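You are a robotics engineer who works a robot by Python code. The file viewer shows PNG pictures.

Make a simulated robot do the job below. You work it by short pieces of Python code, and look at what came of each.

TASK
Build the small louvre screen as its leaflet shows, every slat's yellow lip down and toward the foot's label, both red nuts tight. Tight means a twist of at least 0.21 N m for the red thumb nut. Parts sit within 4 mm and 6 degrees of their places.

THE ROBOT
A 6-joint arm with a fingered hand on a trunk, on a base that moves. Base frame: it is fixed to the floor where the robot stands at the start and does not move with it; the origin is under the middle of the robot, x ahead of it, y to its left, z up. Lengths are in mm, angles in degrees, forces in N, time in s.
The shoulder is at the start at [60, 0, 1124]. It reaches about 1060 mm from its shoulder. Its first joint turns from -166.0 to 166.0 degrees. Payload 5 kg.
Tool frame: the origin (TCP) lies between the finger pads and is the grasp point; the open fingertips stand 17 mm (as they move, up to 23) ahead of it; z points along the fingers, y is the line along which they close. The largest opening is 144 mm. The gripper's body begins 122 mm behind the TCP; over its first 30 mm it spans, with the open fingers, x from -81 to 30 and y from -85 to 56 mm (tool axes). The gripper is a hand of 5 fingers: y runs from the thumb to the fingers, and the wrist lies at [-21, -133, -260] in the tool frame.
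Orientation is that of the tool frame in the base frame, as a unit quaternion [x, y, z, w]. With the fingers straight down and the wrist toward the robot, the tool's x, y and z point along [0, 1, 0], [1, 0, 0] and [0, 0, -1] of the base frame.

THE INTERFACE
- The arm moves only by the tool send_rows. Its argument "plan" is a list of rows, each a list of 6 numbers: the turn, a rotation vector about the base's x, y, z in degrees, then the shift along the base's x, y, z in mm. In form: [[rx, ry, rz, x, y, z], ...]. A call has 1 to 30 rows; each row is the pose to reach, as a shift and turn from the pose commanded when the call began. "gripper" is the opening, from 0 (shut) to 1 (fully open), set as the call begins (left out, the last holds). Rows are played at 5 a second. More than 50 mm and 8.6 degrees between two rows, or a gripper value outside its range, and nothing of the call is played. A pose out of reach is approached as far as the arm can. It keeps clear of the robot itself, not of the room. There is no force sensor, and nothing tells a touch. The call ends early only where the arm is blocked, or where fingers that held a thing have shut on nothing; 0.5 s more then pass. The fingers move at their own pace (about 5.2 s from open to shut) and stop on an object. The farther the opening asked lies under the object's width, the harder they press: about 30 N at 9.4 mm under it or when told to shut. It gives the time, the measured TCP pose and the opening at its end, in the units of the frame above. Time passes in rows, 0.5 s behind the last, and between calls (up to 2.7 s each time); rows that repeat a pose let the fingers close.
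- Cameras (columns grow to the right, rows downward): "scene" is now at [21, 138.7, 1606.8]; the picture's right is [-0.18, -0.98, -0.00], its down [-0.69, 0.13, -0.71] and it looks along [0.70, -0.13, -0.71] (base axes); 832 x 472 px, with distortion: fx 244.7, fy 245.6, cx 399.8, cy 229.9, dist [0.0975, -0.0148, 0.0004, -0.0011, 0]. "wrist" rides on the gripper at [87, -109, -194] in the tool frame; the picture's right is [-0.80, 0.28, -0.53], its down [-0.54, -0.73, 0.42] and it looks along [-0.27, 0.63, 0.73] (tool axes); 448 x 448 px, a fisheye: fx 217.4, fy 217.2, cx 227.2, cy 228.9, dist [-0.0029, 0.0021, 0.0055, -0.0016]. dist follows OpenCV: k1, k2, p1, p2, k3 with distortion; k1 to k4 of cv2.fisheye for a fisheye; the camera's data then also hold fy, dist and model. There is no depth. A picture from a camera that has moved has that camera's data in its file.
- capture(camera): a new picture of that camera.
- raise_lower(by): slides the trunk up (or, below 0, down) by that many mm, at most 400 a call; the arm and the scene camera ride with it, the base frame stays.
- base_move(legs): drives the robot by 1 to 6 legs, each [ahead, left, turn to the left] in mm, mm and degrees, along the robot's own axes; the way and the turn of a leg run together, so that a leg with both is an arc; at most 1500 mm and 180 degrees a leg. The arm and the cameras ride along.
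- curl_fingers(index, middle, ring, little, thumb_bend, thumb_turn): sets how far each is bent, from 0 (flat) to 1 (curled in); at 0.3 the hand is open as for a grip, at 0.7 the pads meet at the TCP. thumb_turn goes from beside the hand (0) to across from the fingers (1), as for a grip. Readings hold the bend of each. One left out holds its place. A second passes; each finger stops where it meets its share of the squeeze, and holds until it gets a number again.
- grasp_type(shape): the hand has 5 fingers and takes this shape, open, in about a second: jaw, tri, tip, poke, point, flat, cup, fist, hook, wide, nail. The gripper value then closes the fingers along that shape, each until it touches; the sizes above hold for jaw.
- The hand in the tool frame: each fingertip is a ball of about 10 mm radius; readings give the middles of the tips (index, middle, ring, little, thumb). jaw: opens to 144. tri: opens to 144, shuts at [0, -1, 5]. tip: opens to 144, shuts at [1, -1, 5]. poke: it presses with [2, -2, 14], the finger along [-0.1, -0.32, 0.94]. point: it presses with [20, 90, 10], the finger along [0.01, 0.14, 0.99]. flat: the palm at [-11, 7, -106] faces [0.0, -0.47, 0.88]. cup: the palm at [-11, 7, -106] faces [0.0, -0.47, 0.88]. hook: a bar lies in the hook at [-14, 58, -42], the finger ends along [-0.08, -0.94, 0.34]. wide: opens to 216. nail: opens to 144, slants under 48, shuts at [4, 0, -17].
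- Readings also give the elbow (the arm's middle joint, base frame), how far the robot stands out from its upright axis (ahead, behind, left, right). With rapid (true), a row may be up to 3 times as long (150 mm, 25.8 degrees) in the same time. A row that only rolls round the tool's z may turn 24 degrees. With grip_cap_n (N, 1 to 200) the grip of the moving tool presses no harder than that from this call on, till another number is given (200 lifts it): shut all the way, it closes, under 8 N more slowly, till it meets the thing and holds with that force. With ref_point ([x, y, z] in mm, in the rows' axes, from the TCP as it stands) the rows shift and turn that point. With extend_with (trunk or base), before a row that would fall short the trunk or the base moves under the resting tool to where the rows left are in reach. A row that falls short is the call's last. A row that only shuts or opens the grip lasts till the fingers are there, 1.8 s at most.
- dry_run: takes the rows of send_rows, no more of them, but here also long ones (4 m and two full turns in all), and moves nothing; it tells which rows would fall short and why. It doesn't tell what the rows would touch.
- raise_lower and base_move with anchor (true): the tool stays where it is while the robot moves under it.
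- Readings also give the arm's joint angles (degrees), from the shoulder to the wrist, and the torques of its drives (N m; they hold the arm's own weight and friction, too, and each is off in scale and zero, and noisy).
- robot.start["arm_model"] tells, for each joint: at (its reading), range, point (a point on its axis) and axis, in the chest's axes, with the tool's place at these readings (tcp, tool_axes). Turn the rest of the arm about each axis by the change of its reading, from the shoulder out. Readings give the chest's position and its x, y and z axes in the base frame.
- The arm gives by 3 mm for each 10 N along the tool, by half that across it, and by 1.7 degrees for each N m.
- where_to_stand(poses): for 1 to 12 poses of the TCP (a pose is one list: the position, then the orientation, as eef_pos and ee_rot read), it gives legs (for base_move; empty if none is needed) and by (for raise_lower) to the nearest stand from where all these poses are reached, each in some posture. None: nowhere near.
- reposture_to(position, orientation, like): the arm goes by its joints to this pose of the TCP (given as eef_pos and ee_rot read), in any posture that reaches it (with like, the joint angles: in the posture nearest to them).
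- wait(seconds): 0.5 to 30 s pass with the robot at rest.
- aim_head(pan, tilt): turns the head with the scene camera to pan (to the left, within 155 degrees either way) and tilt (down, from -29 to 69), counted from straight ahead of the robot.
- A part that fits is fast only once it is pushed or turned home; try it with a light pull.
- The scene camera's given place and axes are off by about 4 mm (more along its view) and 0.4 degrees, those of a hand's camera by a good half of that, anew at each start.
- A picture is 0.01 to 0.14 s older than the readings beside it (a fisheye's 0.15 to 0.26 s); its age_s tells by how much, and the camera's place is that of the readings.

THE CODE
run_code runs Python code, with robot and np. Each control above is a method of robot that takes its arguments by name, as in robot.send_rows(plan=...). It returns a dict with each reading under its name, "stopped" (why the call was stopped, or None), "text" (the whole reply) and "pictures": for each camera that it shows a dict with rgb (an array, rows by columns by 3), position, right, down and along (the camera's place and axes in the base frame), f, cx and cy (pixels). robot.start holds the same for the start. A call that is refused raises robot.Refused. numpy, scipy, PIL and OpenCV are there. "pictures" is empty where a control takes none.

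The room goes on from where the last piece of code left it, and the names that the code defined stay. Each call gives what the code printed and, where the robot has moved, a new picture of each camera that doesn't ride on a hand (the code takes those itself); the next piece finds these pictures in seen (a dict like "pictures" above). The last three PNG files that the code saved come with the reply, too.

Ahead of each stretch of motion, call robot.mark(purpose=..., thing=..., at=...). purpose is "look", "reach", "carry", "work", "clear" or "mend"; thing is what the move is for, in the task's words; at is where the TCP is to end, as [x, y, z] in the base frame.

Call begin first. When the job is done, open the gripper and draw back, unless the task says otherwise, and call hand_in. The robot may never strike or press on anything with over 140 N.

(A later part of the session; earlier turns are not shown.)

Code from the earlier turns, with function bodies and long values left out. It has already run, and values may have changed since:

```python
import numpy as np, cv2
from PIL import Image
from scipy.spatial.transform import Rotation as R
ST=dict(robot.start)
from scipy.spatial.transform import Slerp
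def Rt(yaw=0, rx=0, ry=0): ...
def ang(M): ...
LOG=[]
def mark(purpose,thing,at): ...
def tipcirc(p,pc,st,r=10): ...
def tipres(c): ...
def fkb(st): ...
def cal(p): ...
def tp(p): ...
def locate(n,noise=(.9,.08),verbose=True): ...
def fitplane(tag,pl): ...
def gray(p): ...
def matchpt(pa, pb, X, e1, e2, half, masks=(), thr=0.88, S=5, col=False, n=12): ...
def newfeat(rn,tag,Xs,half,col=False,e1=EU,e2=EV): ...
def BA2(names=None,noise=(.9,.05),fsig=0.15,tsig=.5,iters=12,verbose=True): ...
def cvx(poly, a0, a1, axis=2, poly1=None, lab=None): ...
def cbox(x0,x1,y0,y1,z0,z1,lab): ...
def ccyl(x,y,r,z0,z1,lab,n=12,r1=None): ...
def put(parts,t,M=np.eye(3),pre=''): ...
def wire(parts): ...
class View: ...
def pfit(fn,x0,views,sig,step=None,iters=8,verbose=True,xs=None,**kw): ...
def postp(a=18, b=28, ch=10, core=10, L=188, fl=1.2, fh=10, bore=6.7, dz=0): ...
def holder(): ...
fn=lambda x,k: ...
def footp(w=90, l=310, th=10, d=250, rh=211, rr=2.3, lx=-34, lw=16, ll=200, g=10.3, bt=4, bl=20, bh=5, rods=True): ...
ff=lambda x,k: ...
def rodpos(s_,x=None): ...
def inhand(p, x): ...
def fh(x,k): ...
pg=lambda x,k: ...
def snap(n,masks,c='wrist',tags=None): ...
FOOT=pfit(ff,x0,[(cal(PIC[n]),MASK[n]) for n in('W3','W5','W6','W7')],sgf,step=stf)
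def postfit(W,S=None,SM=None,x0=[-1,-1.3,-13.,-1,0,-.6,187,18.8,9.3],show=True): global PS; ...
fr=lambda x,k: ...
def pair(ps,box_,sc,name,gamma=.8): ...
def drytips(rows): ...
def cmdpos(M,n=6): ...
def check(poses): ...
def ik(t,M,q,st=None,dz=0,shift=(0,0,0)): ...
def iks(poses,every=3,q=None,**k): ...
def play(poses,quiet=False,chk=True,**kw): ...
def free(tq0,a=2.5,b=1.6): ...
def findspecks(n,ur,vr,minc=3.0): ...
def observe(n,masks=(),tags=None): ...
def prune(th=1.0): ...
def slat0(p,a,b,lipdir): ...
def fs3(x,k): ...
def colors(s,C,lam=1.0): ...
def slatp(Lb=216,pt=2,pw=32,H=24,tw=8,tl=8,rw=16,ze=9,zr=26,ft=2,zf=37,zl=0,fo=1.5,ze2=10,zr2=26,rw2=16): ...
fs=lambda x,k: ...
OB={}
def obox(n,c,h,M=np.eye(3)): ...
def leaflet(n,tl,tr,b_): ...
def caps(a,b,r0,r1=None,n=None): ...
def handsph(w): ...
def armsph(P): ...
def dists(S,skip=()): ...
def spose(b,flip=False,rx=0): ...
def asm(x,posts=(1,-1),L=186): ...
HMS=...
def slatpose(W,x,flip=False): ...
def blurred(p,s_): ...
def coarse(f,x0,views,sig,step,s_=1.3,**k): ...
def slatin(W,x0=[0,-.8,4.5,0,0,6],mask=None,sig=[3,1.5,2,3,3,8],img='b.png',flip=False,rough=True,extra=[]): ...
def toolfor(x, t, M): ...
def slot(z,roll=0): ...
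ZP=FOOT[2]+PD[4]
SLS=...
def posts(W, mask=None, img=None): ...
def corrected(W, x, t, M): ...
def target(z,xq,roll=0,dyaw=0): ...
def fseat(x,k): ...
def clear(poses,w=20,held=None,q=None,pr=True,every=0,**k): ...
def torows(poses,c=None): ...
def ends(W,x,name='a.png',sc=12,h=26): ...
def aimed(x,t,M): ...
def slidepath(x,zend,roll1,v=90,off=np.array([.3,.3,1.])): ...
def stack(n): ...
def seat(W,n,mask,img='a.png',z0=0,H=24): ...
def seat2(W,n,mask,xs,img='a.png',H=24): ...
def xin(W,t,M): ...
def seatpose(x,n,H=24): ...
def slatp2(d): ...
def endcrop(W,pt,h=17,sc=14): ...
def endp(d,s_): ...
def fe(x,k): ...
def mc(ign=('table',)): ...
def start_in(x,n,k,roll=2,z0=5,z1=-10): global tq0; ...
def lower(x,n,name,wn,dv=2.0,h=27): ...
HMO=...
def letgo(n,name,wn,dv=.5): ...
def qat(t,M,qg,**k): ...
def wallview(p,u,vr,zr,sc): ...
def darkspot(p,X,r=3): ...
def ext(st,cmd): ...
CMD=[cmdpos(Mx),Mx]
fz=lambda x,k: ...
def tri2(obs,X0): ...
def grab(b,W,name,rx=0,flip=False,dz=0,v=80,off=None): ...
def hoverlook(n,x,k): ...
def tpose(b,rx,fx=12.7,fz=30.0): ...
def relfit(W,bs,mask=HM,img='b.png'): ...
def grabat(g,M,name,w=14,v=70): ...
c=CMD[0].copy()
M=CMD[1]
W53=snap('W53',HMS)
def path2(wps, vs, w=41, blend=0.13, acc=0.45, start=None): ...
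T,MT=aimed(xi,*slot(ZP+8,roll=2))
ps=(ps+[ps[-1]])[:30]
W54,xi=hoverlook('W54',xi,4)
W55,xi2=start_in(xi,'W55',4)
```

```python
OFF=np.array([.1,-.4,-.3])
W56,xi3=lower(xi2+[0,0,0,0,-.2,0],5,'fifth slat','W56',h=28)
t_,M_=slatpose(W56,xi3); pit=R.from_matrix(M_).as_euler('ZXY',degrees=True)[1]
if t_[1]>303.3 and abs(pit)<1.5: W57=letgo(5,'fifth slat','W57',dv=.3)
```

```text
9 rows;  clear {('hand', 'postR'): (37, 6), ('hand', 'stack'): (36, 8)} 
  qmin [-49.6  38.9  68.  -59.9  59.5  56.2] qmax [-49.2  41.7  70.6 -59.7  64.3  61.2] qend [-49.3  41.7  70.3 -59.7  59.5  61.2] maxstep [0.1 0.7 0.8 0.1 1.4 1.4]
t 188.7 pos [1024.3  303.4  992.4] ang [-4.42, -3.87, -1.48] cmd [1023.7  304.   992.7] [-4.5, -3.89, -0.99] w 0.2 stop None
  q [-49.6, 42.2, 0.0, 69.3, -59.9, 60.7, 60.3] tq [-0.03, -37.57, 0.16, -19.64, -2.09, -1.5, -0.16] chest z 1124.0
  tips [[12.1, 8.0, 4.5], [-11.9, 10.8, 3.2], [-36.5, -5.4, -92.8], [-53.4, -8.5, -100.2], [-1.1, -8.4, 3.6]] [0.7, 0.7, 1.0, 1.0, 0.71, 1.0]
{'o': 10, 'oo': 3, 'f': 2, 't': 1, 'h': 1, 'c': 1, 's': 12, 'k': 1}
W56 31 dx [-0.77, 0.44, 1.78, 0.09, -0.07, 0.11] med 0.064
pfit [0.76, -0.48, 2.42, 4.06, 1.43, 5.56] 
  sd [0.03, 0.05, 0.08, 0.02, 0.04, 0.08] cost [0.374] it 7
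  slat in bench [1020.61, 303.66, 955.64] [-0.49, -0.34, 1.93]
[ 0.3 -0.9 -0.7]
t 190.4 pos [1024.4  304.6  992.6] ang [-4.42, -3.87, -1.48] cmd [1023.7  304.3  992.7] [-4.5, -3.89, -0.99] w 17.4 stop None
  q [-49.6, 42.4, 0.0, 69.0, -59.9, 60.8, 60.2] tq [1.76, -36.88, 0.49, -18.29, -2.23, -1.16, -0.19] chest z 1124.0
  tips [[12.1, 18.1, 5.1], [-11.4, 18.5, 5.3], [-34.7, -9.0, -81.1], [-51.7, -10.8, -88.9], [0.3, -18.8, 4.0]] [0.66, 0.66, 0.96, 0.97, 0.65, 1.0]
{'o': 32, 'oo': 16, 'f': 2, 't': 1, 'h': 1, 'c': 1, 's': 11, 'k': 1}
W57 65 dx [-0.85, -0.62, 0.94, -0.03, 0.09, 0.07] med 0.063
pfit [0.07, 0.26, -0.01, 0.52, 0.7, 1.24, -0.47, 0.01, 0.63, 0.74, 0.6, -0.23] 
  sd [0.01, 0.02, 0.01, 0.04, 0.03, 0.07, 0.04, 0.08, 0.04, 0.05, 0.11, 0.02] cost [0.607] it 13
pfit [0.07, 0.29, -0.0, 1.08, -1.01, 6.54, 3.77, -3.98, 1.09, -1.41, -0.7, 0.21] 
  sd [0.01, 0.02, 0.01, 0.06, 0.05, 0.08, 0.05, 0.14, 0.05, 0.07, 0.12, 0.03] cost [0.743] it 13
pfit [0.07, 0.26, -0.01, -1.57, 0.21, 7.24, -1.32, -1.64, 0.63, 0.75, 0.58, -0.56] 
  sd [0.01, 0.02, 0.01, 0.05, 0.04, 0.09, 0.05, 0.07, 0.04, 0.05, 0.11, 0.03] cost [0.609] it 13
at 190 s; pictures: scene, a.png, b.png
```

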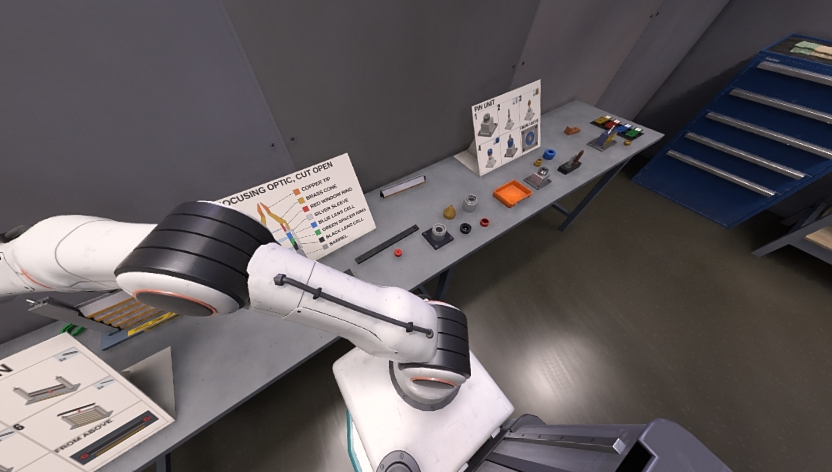

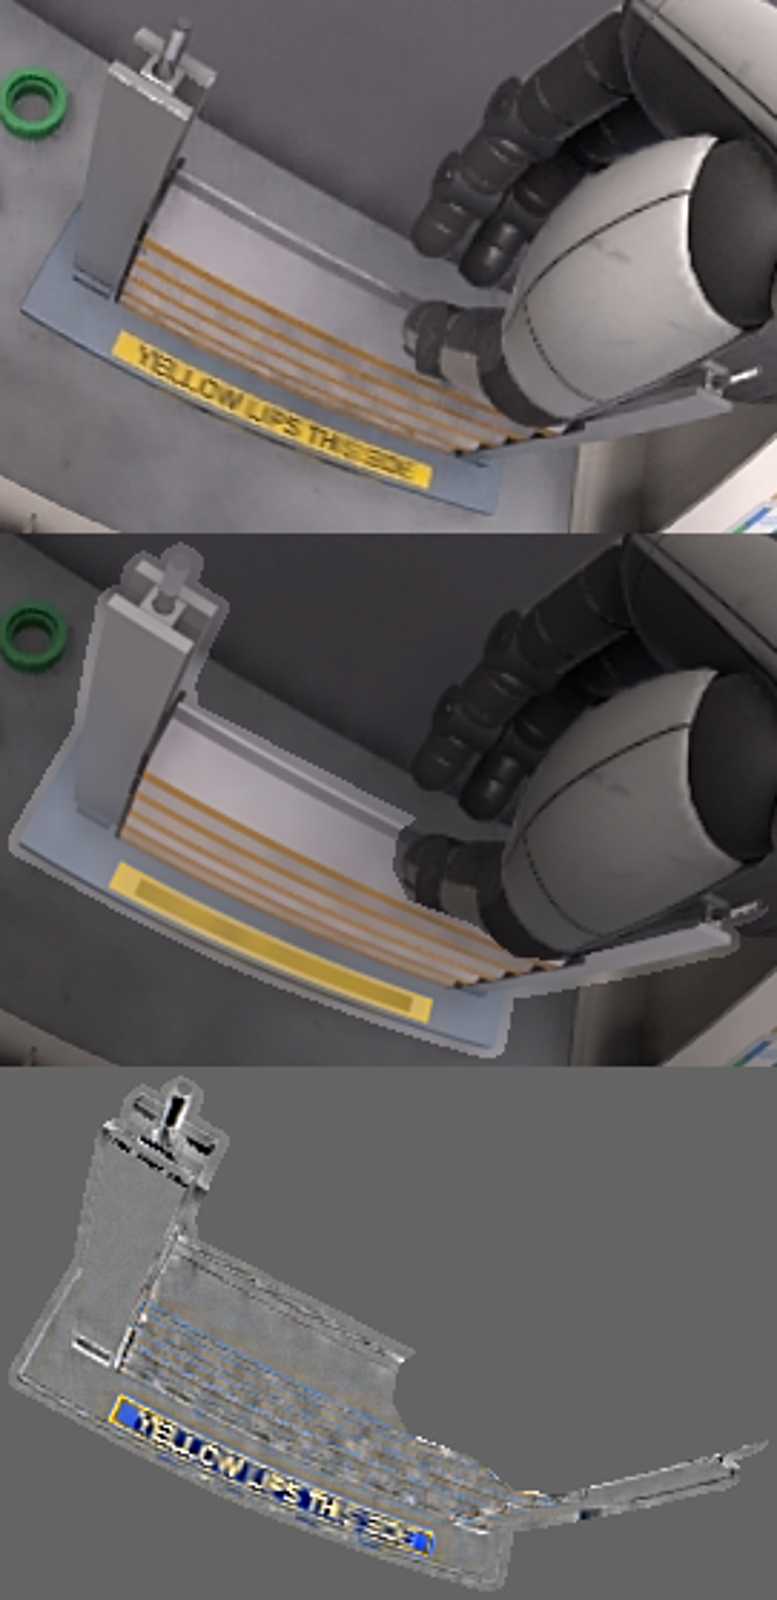

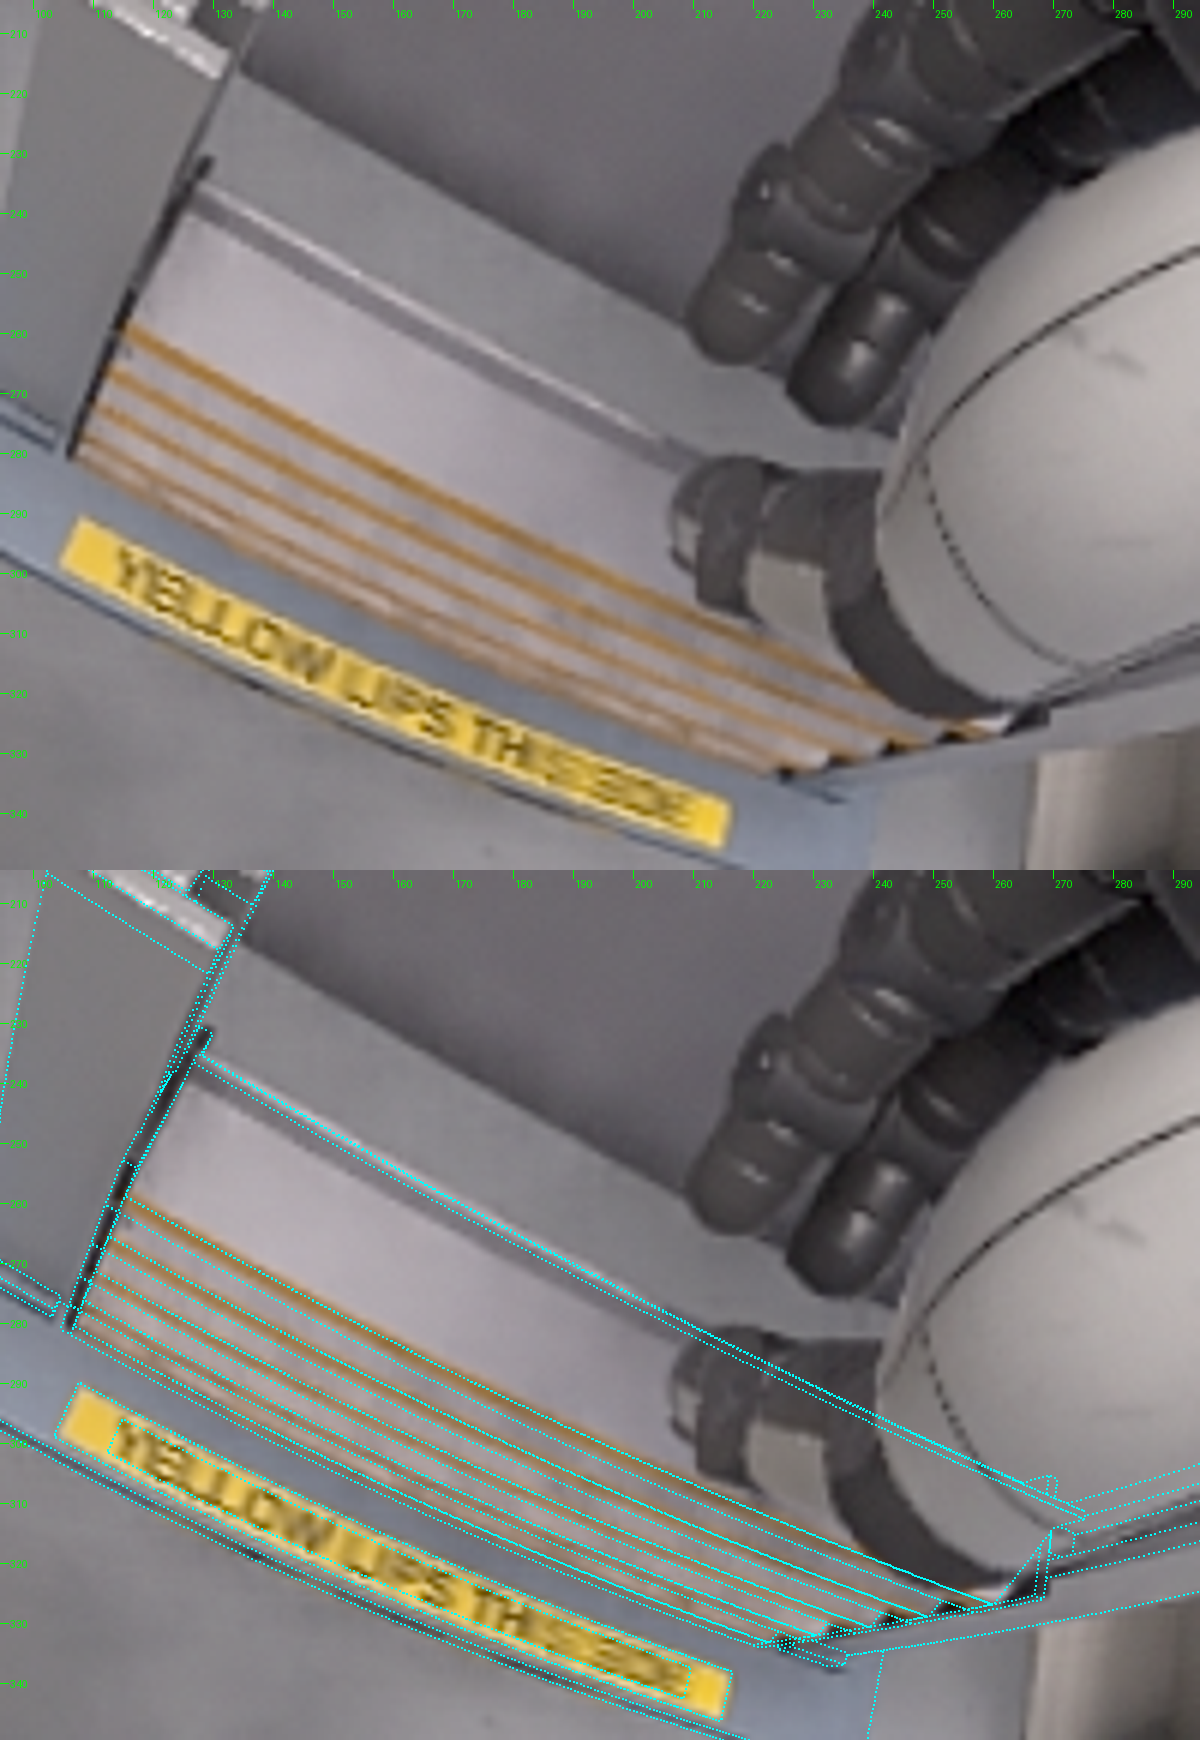

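```python
OB.pop('slatF')
g,M=tpose('F',-14,fx=9.2,fz=34.4); print(g)
ps=path2([(np.array([985,290,1045.]),Rt(-5,-2)),(np.array([945,150,1062.]),Rt(-6,2)),(np.array([925,-200,1060.]),Rt(-8,3)),(np.array([985,-480,1000.]),Rt(-6,-7)),(g+[-12,2,65],M),(g+[-8,0,28],M)],[150,220,240,230,170,80])
ps+=[ps[-1]]
clear(ps,w=12,every=4); print(mc(('table','stack','wall')))
assert mc(('table','stack','wall'))>16 and clear.best[('hand','wall')][0]>=8 and np.abs(np.diff(clear.Q,axis=0)).max()<16
mark('reach','sixth slat',g); play(ps,gripper=12.5/144)
print(ext(*LOG[-1]))
W58=snap('W58',HMO); off=relfit(W58,'F',HMO)
Image.fromarray(W58['rgb']).resize((896,896),Image.BICUBIC).save('a.png')
```

```text
[1075.6 -573.3  856.9]
0 [1020.1  303.   997.6] [-4.6 -3.7 -0.9] [-49.4  40.9  70.8 -59.5  59.8  60.9] elbow [ 613.3   -3.7 1365.3] wrist [ 869.2  297.6 1248.8]
4 [ 967.2  227.6 1052.6] [-5.4 -0.2  0. ] [-47.2  23.7  88.5 -54.5  58.6  58.1] elbow [ 564.6  -71.4 1431.9] wrist [ 831.4  219.  1312.1]
8 [ 939.5   53.3 1061.4] [-6.6  2.3  0. ] [-33.6   3.6 112.7 -46.6  47.7  49.7] elbow [ 495.4 -168.1 1474.6] wrist [ 814.9   46.1 1326.6]
12 [ 928.9 -131.9 1060.4] [-7.6  2.8  0. ] [-10.   -8.7 125.8 -28.4  36.3  22.2] elbow [ 430.  -204.9 1479.8] wrist [ 806.6 -137.1 1326.7]
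16 [ 948.1 -307.6 1036.9] [-7.2 -0.8  0. ] [ 16.8  -4.3 126.4  10.3  24.6 -28.9] elbow [ 456.3 -205.8 1479.8] wrist [ 809.3 -311.6 1295.1]
20 [ 985.8 -474.7  999.3] [-6.  -6.9  0. ] [ 36.5  13.  114.6  52.7  27.8 -87.1] elbow [ 539.3 -271.8 1460.2] wrist [ 820.7 -478.7 1241.4]
24 [1055.6 -562.   929.5] [ -4.7 -13.3   0. ] [  41.1   33.3   99.    75.1   31.7 -115.2] elbow [ 615.8 -350.9 1398.8] wrist [ 864.9 -567.6 1152.1]
28 [1067.6 -573.3  884.9] [ -4.6 -14.    0. ] [  41.4   39.8   95.9   82.8   32.1 -124.1] elbow [ 637.6 -371.5 1371.1] wrist [ 874.2 -579.1 1105.1]
30 rows;  clear {('hand', 'postR'): (33, 4), ('hand', 'stack'): (16, 0), ('hand', 'rodR'): (20, 5), ('hand', 'optic'): (35, 17), ('hand', 'wall'): (14, 29)} 
  qmin [ -50.1   -9.9   70.8  -59.5   23.5 -124.1] qmax [ 41.5  40.9 127.5  82.8  62.   60.9] qend [  41.4   39.8   95.9   82.8   32.1 -124.1] maxstep [ 7.1  5.9  7.7 13.5  4.1 17.1]
20
Traceback (most recent call last):
  File "code123", line 6, in <module>
    assert mc(('table','stack','wall'))>16 and clear.best[('hand','wall')][0]>=8 and np.abs(np.diff(clear.Q,axis=0)).max()<16
           ^^^^^^^^^^^^^^^^^^^^^^^^^^^^^^^^^^^^^^^^^^^^^^^^^^^^^^^^^^^^^^^^^^^^^^^^^^^^^^^^^^^^^^^^^^^^^^^^^^^^^^^^^^^^^^^^^^
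AssertionError
at 190 s; pictures: none, as the robot has not moved
```

```python
mark('reach','sixth slat',g); play(ps,gripper=12.5/144)
print(ext(*LOG[-1]))
W58=snap('W58',HMO); off=relfit(W58,'F',HMO)
Image.fromarray(W58['rgb']).resize((896,896),Image.BICUBIC).save('a.png')
```

```text
t 197.2 pos [1067.  -572.7  884.6] ang [-4.3, -13.76, -0.46] cmd [1067.6 -573.3  884.9] [-4.58, -14.0, 0.0] w 10.0 stop None
  q [40.9, 39.1, 0.0, 96.9, 83.8, 31.3, -125.0] tq [1.59, -33.96, 0.24, -16.12, 1.1, 1.34, -0.27] chest z 1122.9
  tips [[11.7, 15.8, 5.9], [-12.4, 16.5, 5.6], [-34.7, -9.9, -78.8], [-51.1, -11.3, -87.8], [-0.1, -18.2, 5.2]] [0.66, 0.67, 0.95, 0.96, 0.67, 1.0]
(np.float64(1128.8), np.float64(1132.0), np.float64(970.4))
{}
pfit [-0.59, -1.93, 1.64, -0.05] 
  sd [0.04, 0.02, 0.05, 0.01] cost [0.317] it 7
off [-0.1  2.1 -0.9] by landmarks [-0.7  0.1  0.8]
at 197 s; pictures: scene, b.png, a.png
```

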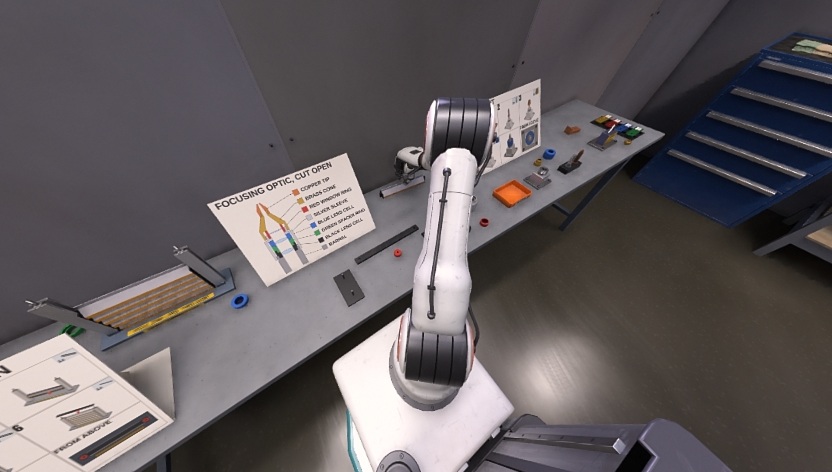

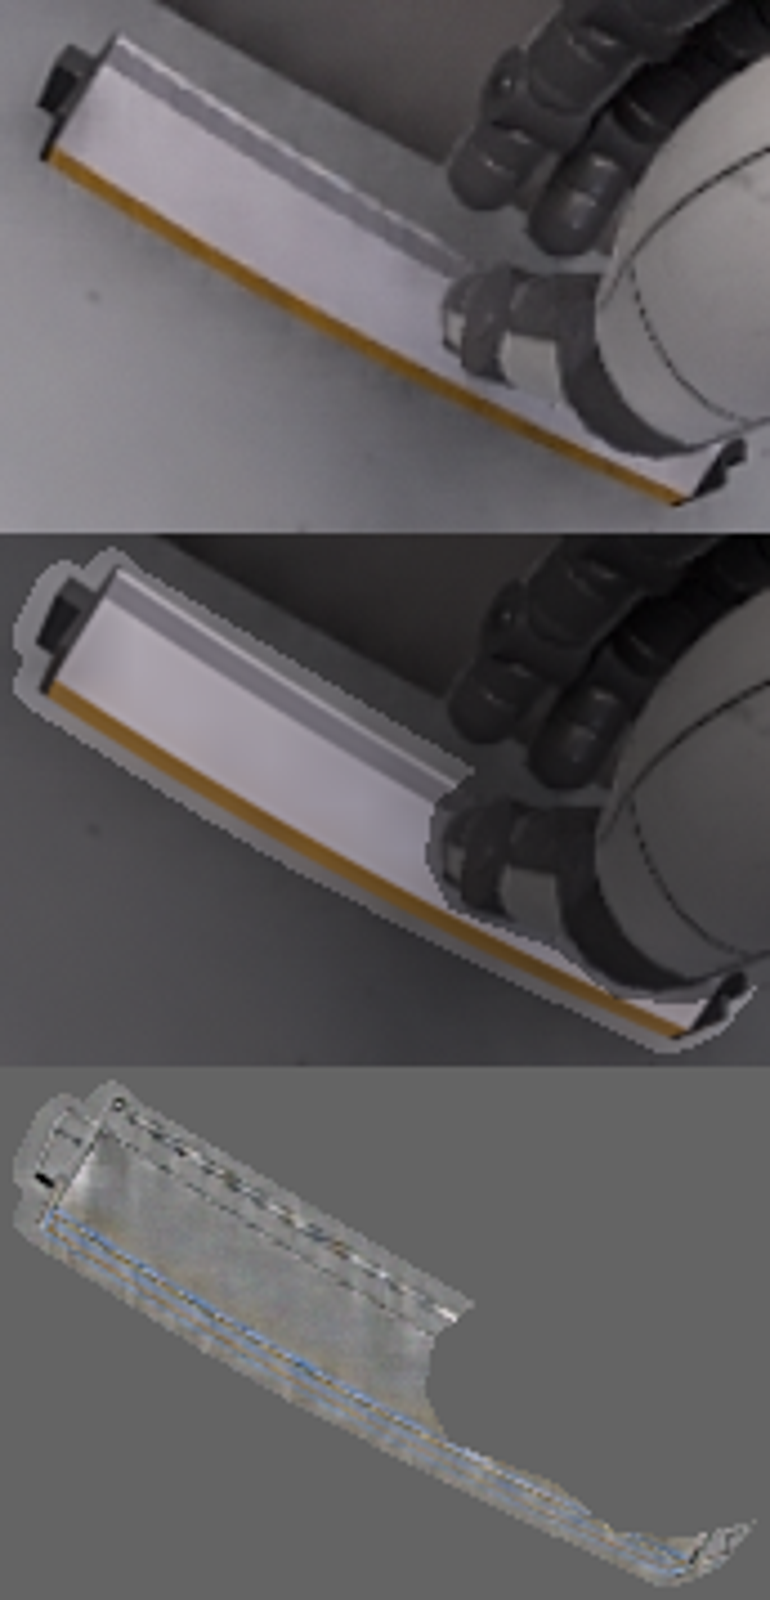

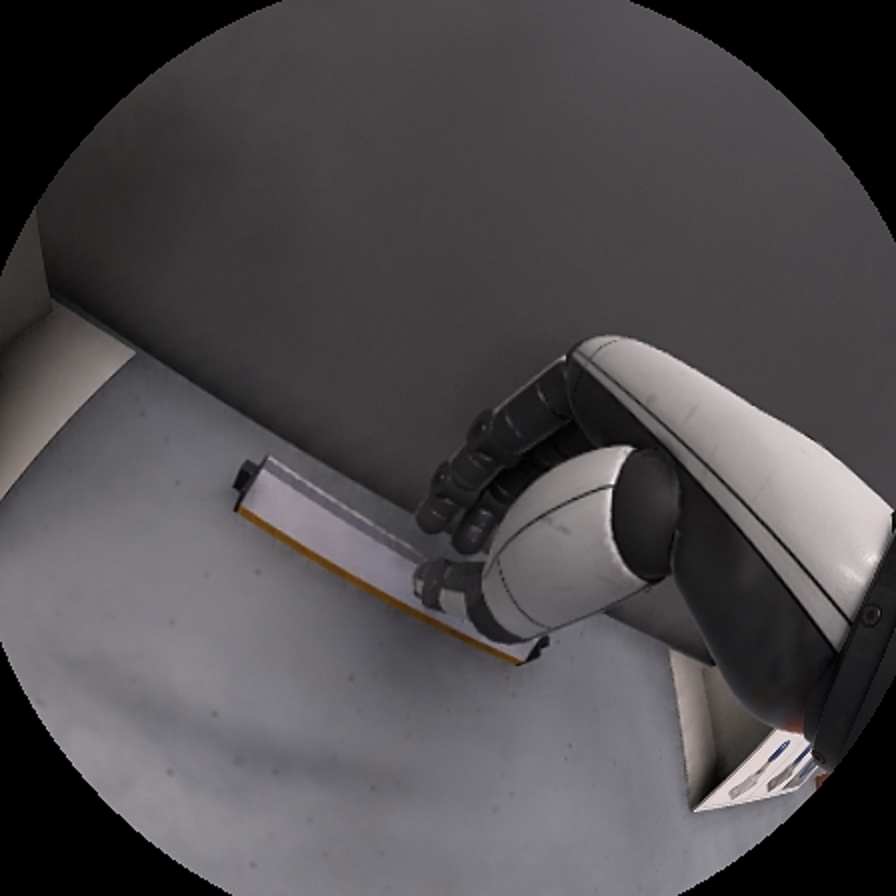

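```python
gg=g+[1,0,0]-np.array([-.2,2.0,-.2])
mark('reach','sixth slat',gg); play(path2([(gg+[0,0,16],M),(gg,M)],[60,55],blend=.08,acc=.35))
play([(gg,M)]*3,gripper=0,grip_cap_n=16); print(ext(*LOG[-2]),ext(*LOG[-1]))
W59=snap('W59',HMS); xi=slatin(W59,[0,-.8,3.5,0,0,10])
assert ST['width']<5 and abs(xi[2]-3.5)<2.5
mark('carry','sixth slat',np.array([1024,302,1066.]))
c=CMD[0].copy(); play([(c+[-.5,0,2],M),(c+[-2,0,8],M),(c+[-6,1,19],M),(c+[-10,2,28],M),(c+[-10,2,28],M)])
W60=snap('W60',HMS); xi=slatin(W60,xi*[1,1,1,1,1,0]+[0,0,0,0,0,7])
```

```text
t 198.6 pos [1076.1 -575.3  857.9] ang [-4.3, -13.76, -0.46] cmd [1076.8 -575.3  857.1] [-4.58, -14.0, -0.0] w 10.0 stop None
  q [40.5, 43.1, 0.0, 94.5, 87.3, 31.1, -128.5] tq [1.94, -34.25, 0.39, -16.03, 0.99, 1.54, -0.25] chest z 1122.9
  tips [[11.7, 15.8, 5.9], [-12.4, 16.5, 5.6], [-34.7, -9.9, -78.8], [-51.1, -11.3, -87.8], [-0.1, -18.2, 5.2]] [0.66, 0.67, 0.95, 0.96, 0.67, 1.0]
t 199.9 pos [1077.3 -575.7  856.9] ang [-4.3, -13.76, -0.46] cmd [1076.8 -575.3  857.1] [-4.58, -14.0, 0.0] w 0.0 stop None
  q [40.5, 43.0, 0.0, 94.6, 87.2, 31.0, -128.4] tq [2.11, -34.06, 0.02, -15.91, 1.03, 1.19, -0.4] chest z 1122.9
  tips [[11.6, 7.9, 6.4], [-12.5, 9.2, 4.7], [-35.2, -10.1, -86.9], [-50.4, -9.5, -94.5], [0.7, -8.6, 4.3]] [0.7, 0.7, 0.99, 1.0, 0.7, 1.0]
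(np.float64(1137.8), np.float64(1141.2), np.float64(979.6)) (np.float64(1132.7), np.float64(1137.5), np.float64(979.6))
{}
pfit [-0.46, 0.44, 2.44, 0.16, 0.36, 10.19] 
  sd [0.03, 0.03, 0.05, 0.02, 0.03, 0.08] cost [0.268] it 3
  slat in bench [1077.8, -576.8, 821.99] [-4.24, -0.15, -3.58]
t 201.3 pos [1066.8 -574.6  886.5] ang [-4.3, -13.76, -0.46] cmd [1066.8 -573.3  885.1] [-4.58, -14.0, 0.0] w 0.0 stop None
  q [41.0, 39.0, 0.0, 96.9, 83.4, 31.4, -124.8] tq [1.44, -33.53, 0.75, -16.99, 1.1, 1.55, -0.19] chest z 1122.9
  tips [[11.6, 7.9, 6.4], [-12.5, 9.2, 4.7], [-35.7, -6.2, -93.3], [-52.7, -7.0, -100.0], [0.7, -8.6, 4.3]] [0.7, 0.7, 1.0, 1.0, 0.7, 1.0]
{}
pfit [-1.31, -0.8, 1.21, 1.72, 1.94, 8.29] 
  sd [0.03, 0.04, 0.06, 0.02, 0.04, 0.08] cost [0.386] it 11
  slat in bench [1067.13, -574.5, 850.12] [-2.28, 1.03, -5.43]
at 201 s; pictures: scene, b.png
```

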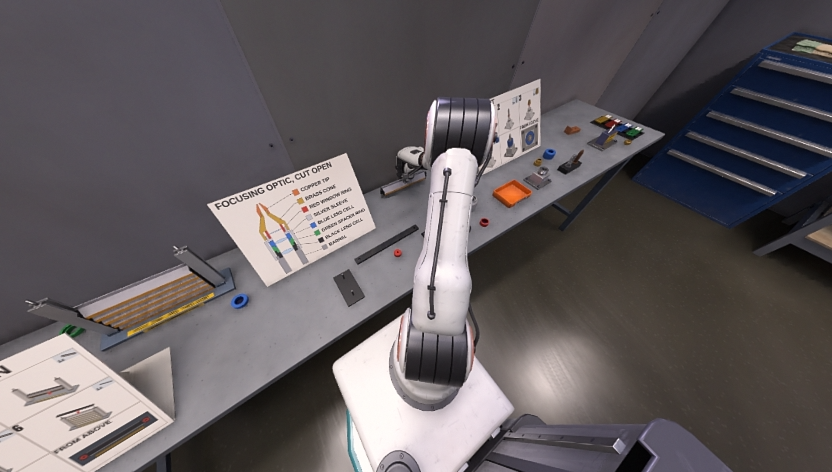

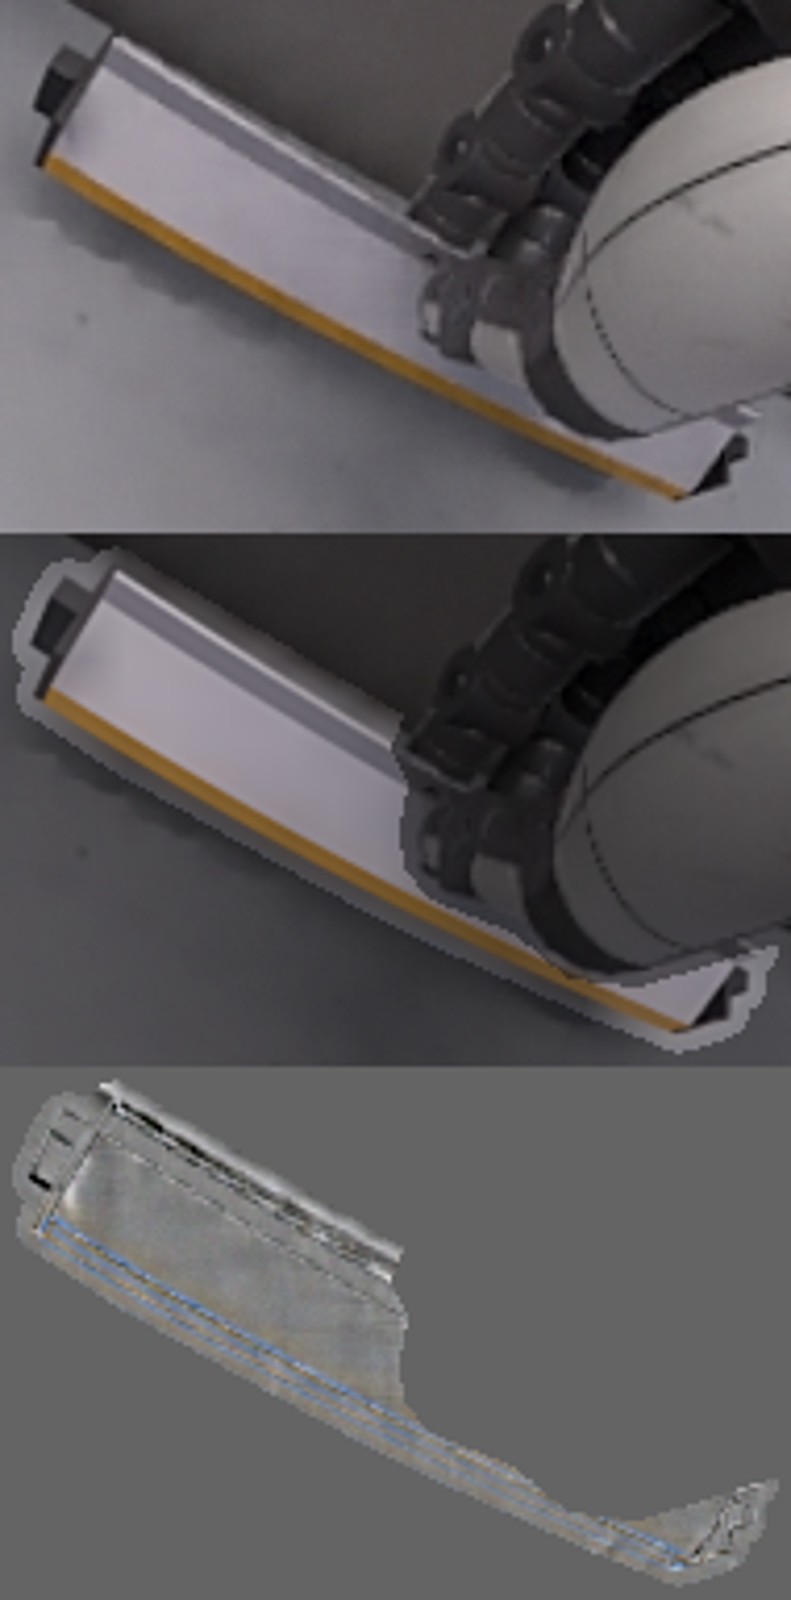

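```python
OFF=np.array([-.6,1.1,.3]); xe=np.array([-1,-.4,1.8,1.3,1.3,8.6])
T,MT=aimed(xe,*slot(ZP+8,roll=2)); print(T,ang(MT))
ps=path2([(np.array([975,-500,975.]),Rt(-6,-8)),(np.array([925,-220,1050.]),Rt(-8,3)),(np.array([945,80,1092.]),Rt(-5,1)),(np.array([990,255,1100.]),Rt(-3,-5)),(T+[-2,-1,34],MT),(T,MT)],[190,220,230,210,150,70])
print(len(ps)); clear(ps[:-4],w=2,held=SLS)
assert mc(('table','wall'))>15 and len(ps)<=30
ps=(ps+[ps[-1]])[:30]
mark('carry','sixth slat',T); play(ps)
W61,xi=hoverlook('W61',xe,5)
```

```text
[1024.5  302.5 1060.8] [-1.9 -6.6 -1.1]
29
25 rows;  clear {('hand', 'wall'): (23, 0), ('part', 'table'): (30, 0), ('part', 'optic'): (17, 5), ('hand', 'optic'): (39, 7), ('part', 'rodR'): (20, 24), ('part', 'postL'): (38, 24), ('part', 'rodL'): (23, 24)} 
  qmin [ -49.8   -9.7   69.6  -59.6   21.8 -123.8] qmax [ 41.2  37.9 128.6  82.6  65.   55. ] qend [-49.8  33.7  69.6 -59.6  65.   52.1] maxstep [ 6.8  5.9  7.  14.8  4.2 18.4]
t 207.6 pos [1023.6  303.4 1062. ] ang [-1.94, -6.2, -1.45] cmd [1024.5  302.5 1060.8] [-1.9, -6.63, -1.15] w 0.0 stop None
  q [-49.9, 37.3, 0.0, 68.5, -60.3, 63.2, 54.6] tq [1.93, -36.06, 0.02, -18.87, -2.35, -1.42, -0.24] chest z 1124.0
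  tips [[11.6, 7.9, 6.4], [-12.5, 9.2, 4.7], [-35.7, -6.2, -93.3], [-52.7, -7.0, -100.0], [-0.6, -9.8, 3.4]] [0.7, 0.7, 1.0, 1.0, 0.7, 1.0]
{'o': 51, 'oo': 33, 'f': 2, 't': 2, 'h': 1, 'c': 1, 's': 14, 'k': 2}
W61 106 dx [-0.94, -0.35, 0.77, 0.04, 0.05, 0.02] med 0.042
pfit [-1.08, -0.42, 2.16, 2.36, 1.6, 8.59] 
  sd [0.03, 0.04, 0.06, 0.02, 0.03, 0.07] cost [0.376] it 7
  slat in bench [1020.34, 302.3, 1025.77] [0.36, -0.08, 2.31]
off [-0.6  1.   1. ] [-0.1  0.3 -0.3]
pfit [-0.37, 0.29, -0.38, -0.39, 1.1, -0.5, 0.1] 
  sd [0.07, 0.04, 0.07, 0.1, 0.11, 0.15, 0.19] cost [0.623] it 4
at 208 s; pictures: scene, b.png, a.png
```

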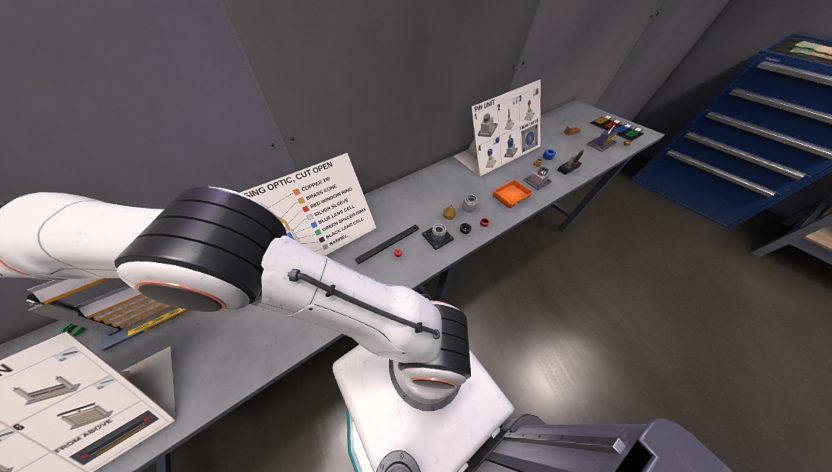

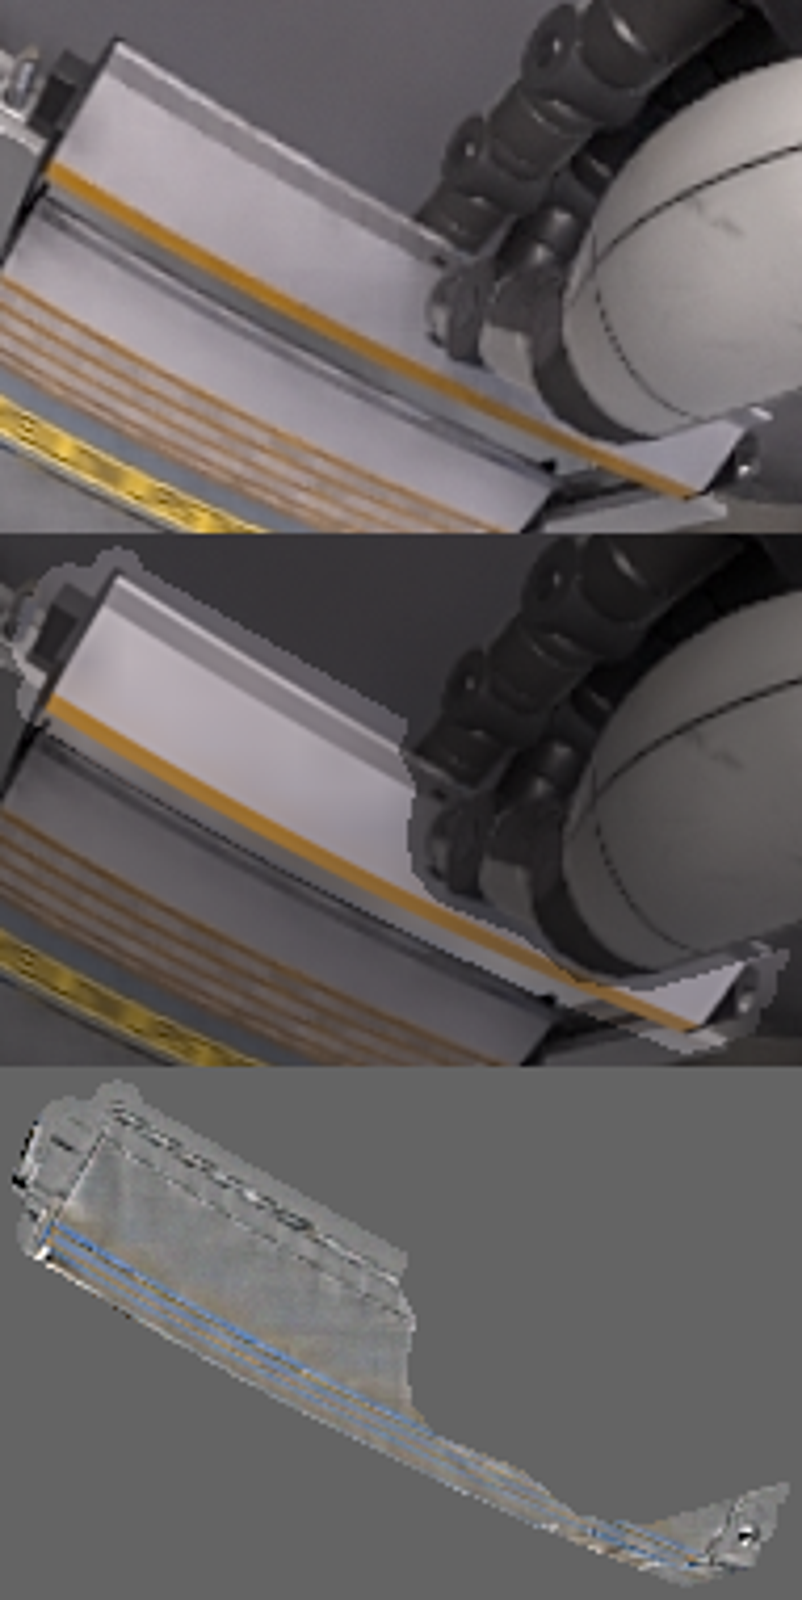

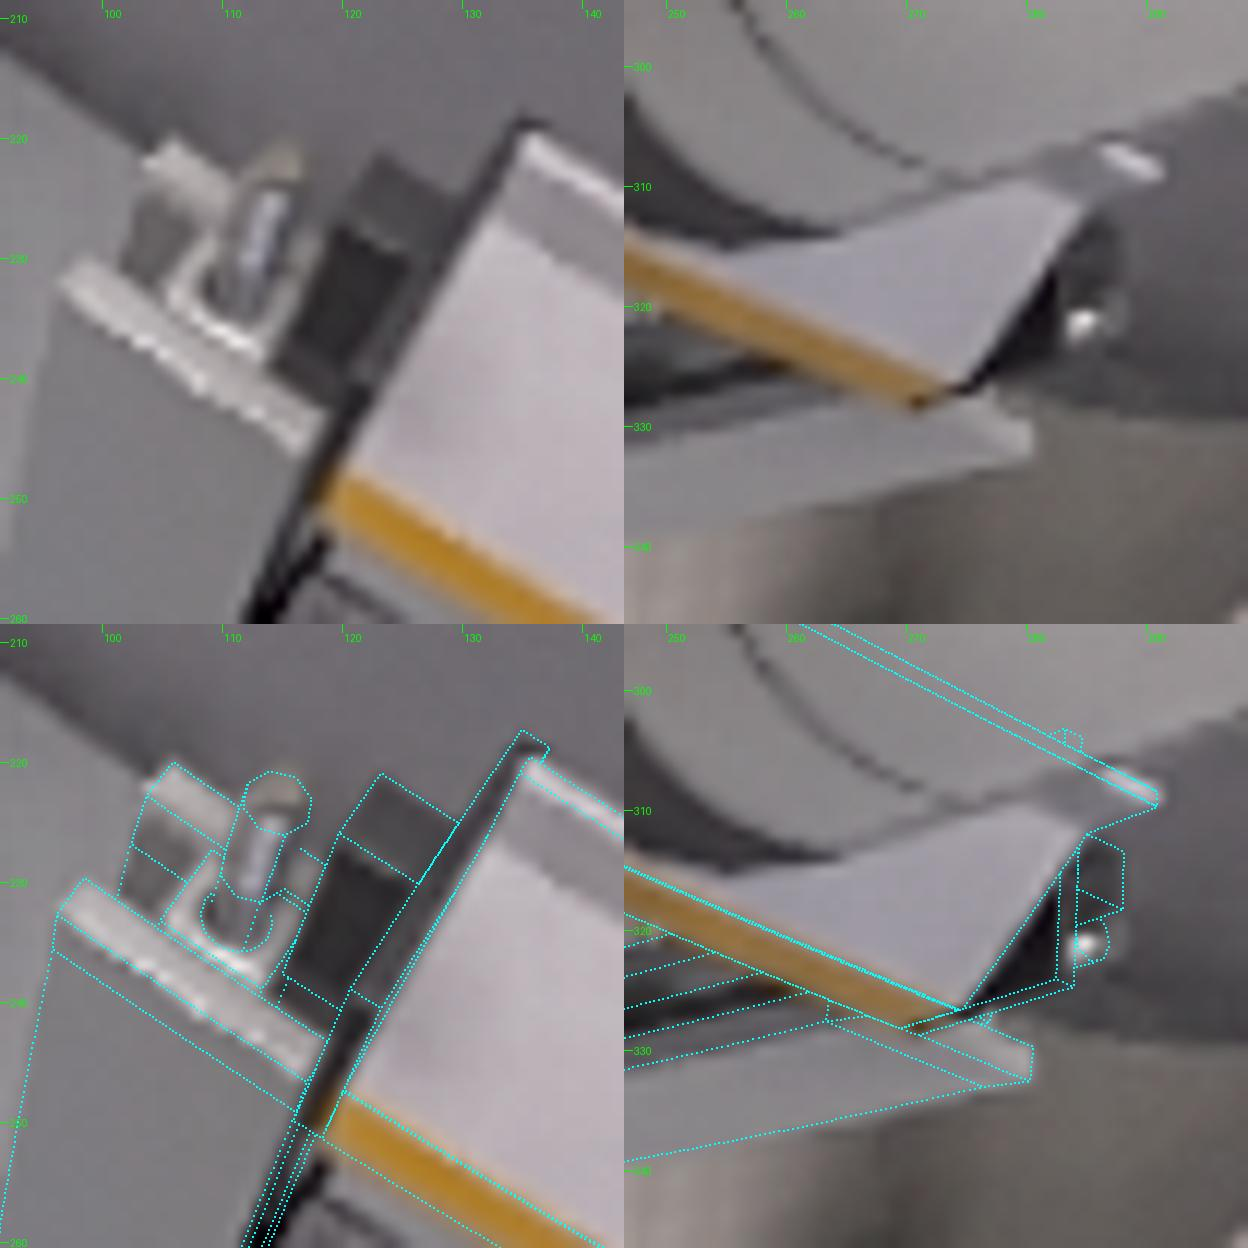

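```python
OFF=np.array([-.1,0,-.2])
W62,xi2=start_in(xi+[0,0,0,-.1,-.3,0],'W62',5)
def state(W,x):
    t_,M_=slatpose(W,x); return t_,R.from_matrix(M_).as_euler('ZXY',degrees=True)
t_,e_=state(W62,xi2); assert t_[2]<ZP-8 and abs(e_[1])<1.3 and abs(e_[0]-FOOT[3])<.8
OFF=np.array([.1,-.4,-.3])
W63,xi3=lower(xi2+[0,0,0,0,-.3,0],6,'sixth slat','W63',h=28)
t_,e_=state(W63,xi3)
if t_[1]>303.2 and abs(e_[1])<1.5: W64=letgo(6,'sixth slat','W64',dv=.3)
```

```text
[1024.2  303.7 1058.7] [-2.9 -6.6 -1. ]
t 209.5 pos [1025.6  304.8 1043.9] ang [-2.95, -6.55, -0.94] cmd [1024.2  303.7 1043.7] [-2.91, -6.63, -1.04] w 0.0 stop None
  q [-50.0, 38.4, 0.0, 69.4, -61.2, 61.9, 58.1] tq [-0.1, -34.37, 0.34, -18.66, -2.1, -1.65, -0.17] chest z 1124.0
  tips [[11.2, 6.0, 5.3], [-12.5, 9.2, 4.7], [-35.7, -6.2, -93.3], [-52.7, -7.0, -100.0], [-0.6, -9.8, 3.4]] [0.7, 0.7, 1.0, 1.0, 0.7, 1.0]
  dtq [-2.03, 1.69, 0.32, 0.21, 0.25, -0.23, 0.07]
{'o': 45, 'oo': 25, 'f': 2, 't': 1, 'h': 1, 'c': 1, 's': 12, 'k': 2}
W62 89 dx [-1.26, -0.86, -0.0, 0.08, -0.03, 0.03] med 0.045
pfit [-1.93, -1.29, 1.91, 1.77, 7.86, 7.29] 
  sd [0.02, 0.04, 0.06, 0.02, 0.03, 0.08] cost [0.388] it 11
  slat in bench [1021.36, 307.27, 1008.21] [-0.52, 6.72, 0.82]
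[0.8 1.5 0.3]
Traceback (most recent call last):
  File "code127", line 5, in <module>
    t_,e_=state(W62,xi2); assert t_[2]<ZP-8 and abs(e_[1])<1.3 and abs(e_[0]-FOOT[3])<.8
                                 ^^^^^^^^^^^^^^^^^^^^^^^^^^^^^^^^^^^^^^^^^^^^^^^^^^^^^^^
AssertionError
at 210 s; pictures: scene, a.png
```

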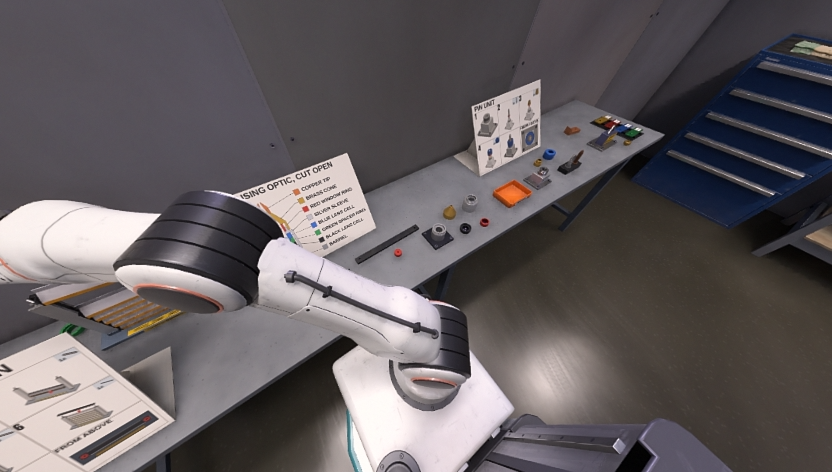

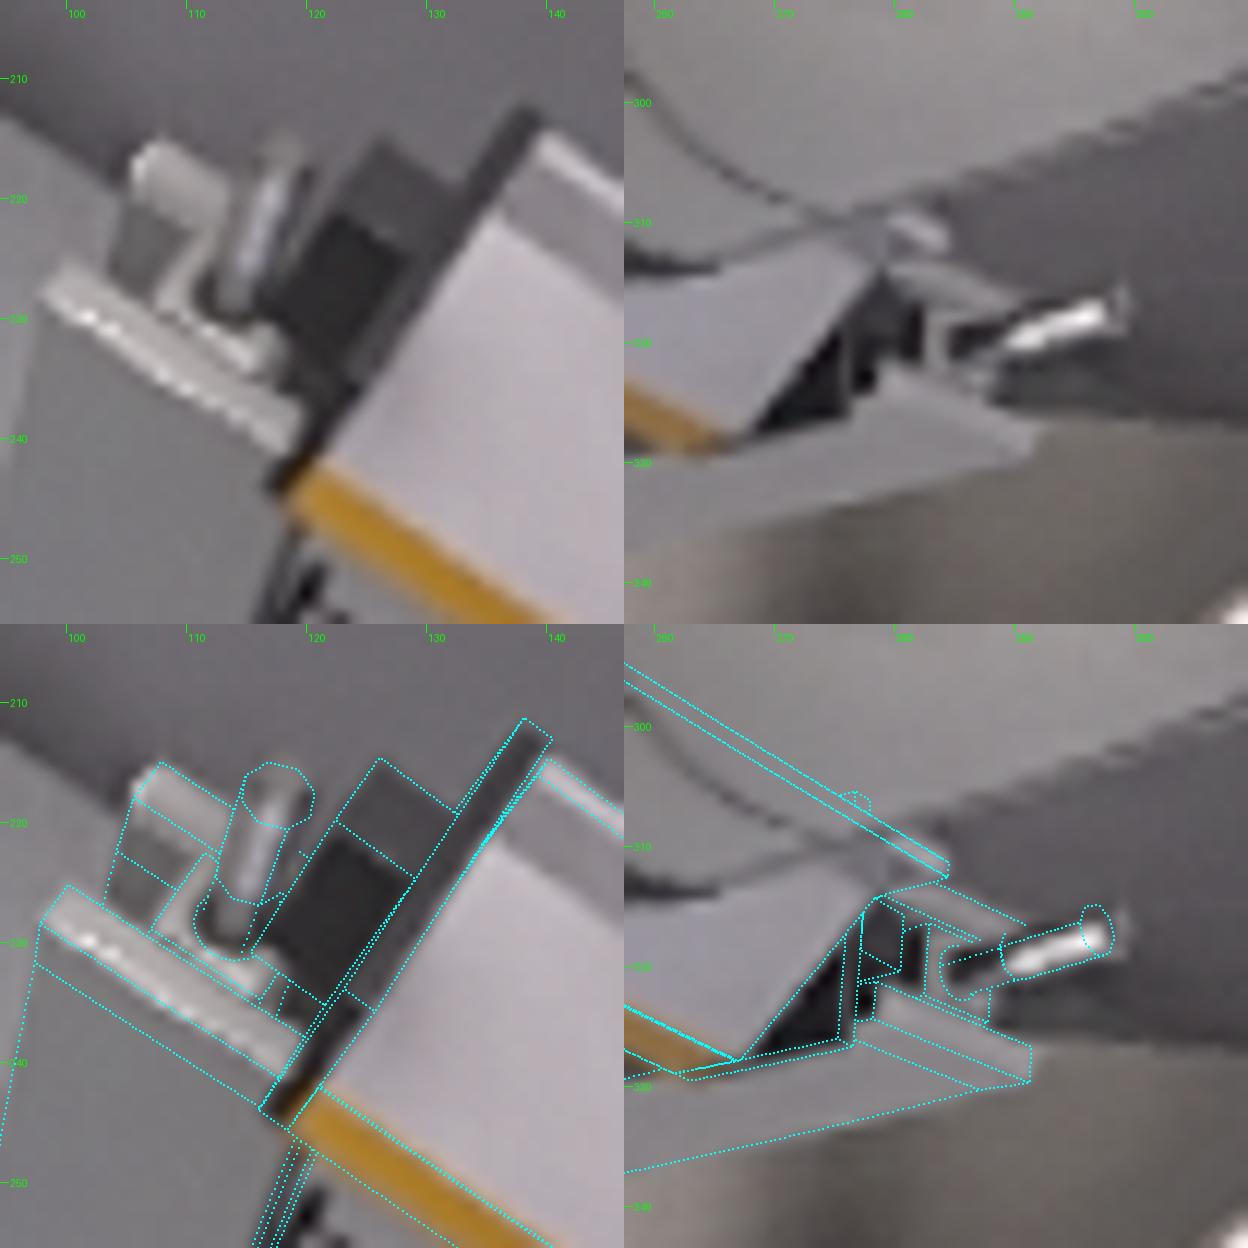

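```python
XQ=np.array([.25,-.5,.05,-.5]); OFF=np.array([.3,1.0,0])
xr=xi2+[.3,0,0,0,-1.6,.4]
b=aimed(xr,*target(ZP-10,XQ,2)); print(b[0],ang(b[1]))
mark('mend','sixth slat',b[0])
ps=path2([(CMD[0]+[-.4,-5,0],CMD[1]),b],[12,12],w=7,blend=.06,acc=.3); ps+=[ps[-1]]; clear(ps,w=2); play(ps)
W63=snap('W63',HMS); xi3=slatin(W63,xr,rough=True,extra=asm(FOOT[:4])+stack(5),img=None); ends(W63,xi3); print(tp(W63)[0]-CMD[0])
```

```text
[1024.7  302.8 1043.1] [-2.4 -5.9 -6.1]
9 rows;  clear {} 
  qmin [-50.6  37.1  64.4 -63.1  60.6  51.6] qmax [-49.6  41.3  71.5 -61.4  68.5  58.8] qend [-50.6  41.3  64.4 -63.1  68.5  51.6] maxstep [0.3 1.1 1.8 0.4 2.  1.8]
t 211.5 pos [1024.8  306.1 1042.3] ang [-2.56, -5.86, -6.0] cmd [1024.7  302.8 1043.1] [-2.4, -5.88, -6.09] w 0.0 stop None
  q [-50.9, 42.1, 0.0, 63.0, -63.2, 69.4, 51.1] tq [0.78, -35.53, 0.31, -18.73, -2.06, -1.45, -0.22] chest z 1124.0
  tips [[11.2, 6.0, 5.3], [-12.5, 9.2, 4.7], [-35.7, -6.2, -93.3], [-52.7, -7.0, -100.0], [-0.6, -9.8, 3.4]] [0.7, 0.7, 1.0, 1.0, 0.7, 1.0]
{'o': 51, 'oo': 30, 'f': 2, 't': 1, 'h': 1, 'c': 1, 's': 11, 'k': 1}
W63 98 dx [-1.41, -0.29, 0.71, -0.05, -0.04, 0.08] med 0.039
pfit [-2.04, -1.78, 2.69, 0.95, 13.63, 7.53] 
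  sd [0.02, 0.05, 0.07, 0.02, 0.03, 0.08] cost [0.345] it 11
  slat in bench [1020.77, 307.55, 1006.66] [-0.87, 7.51, 1.73]
[ 0.6  2.5 -0.2]
at 212 s; pictures: scene, a.png
```

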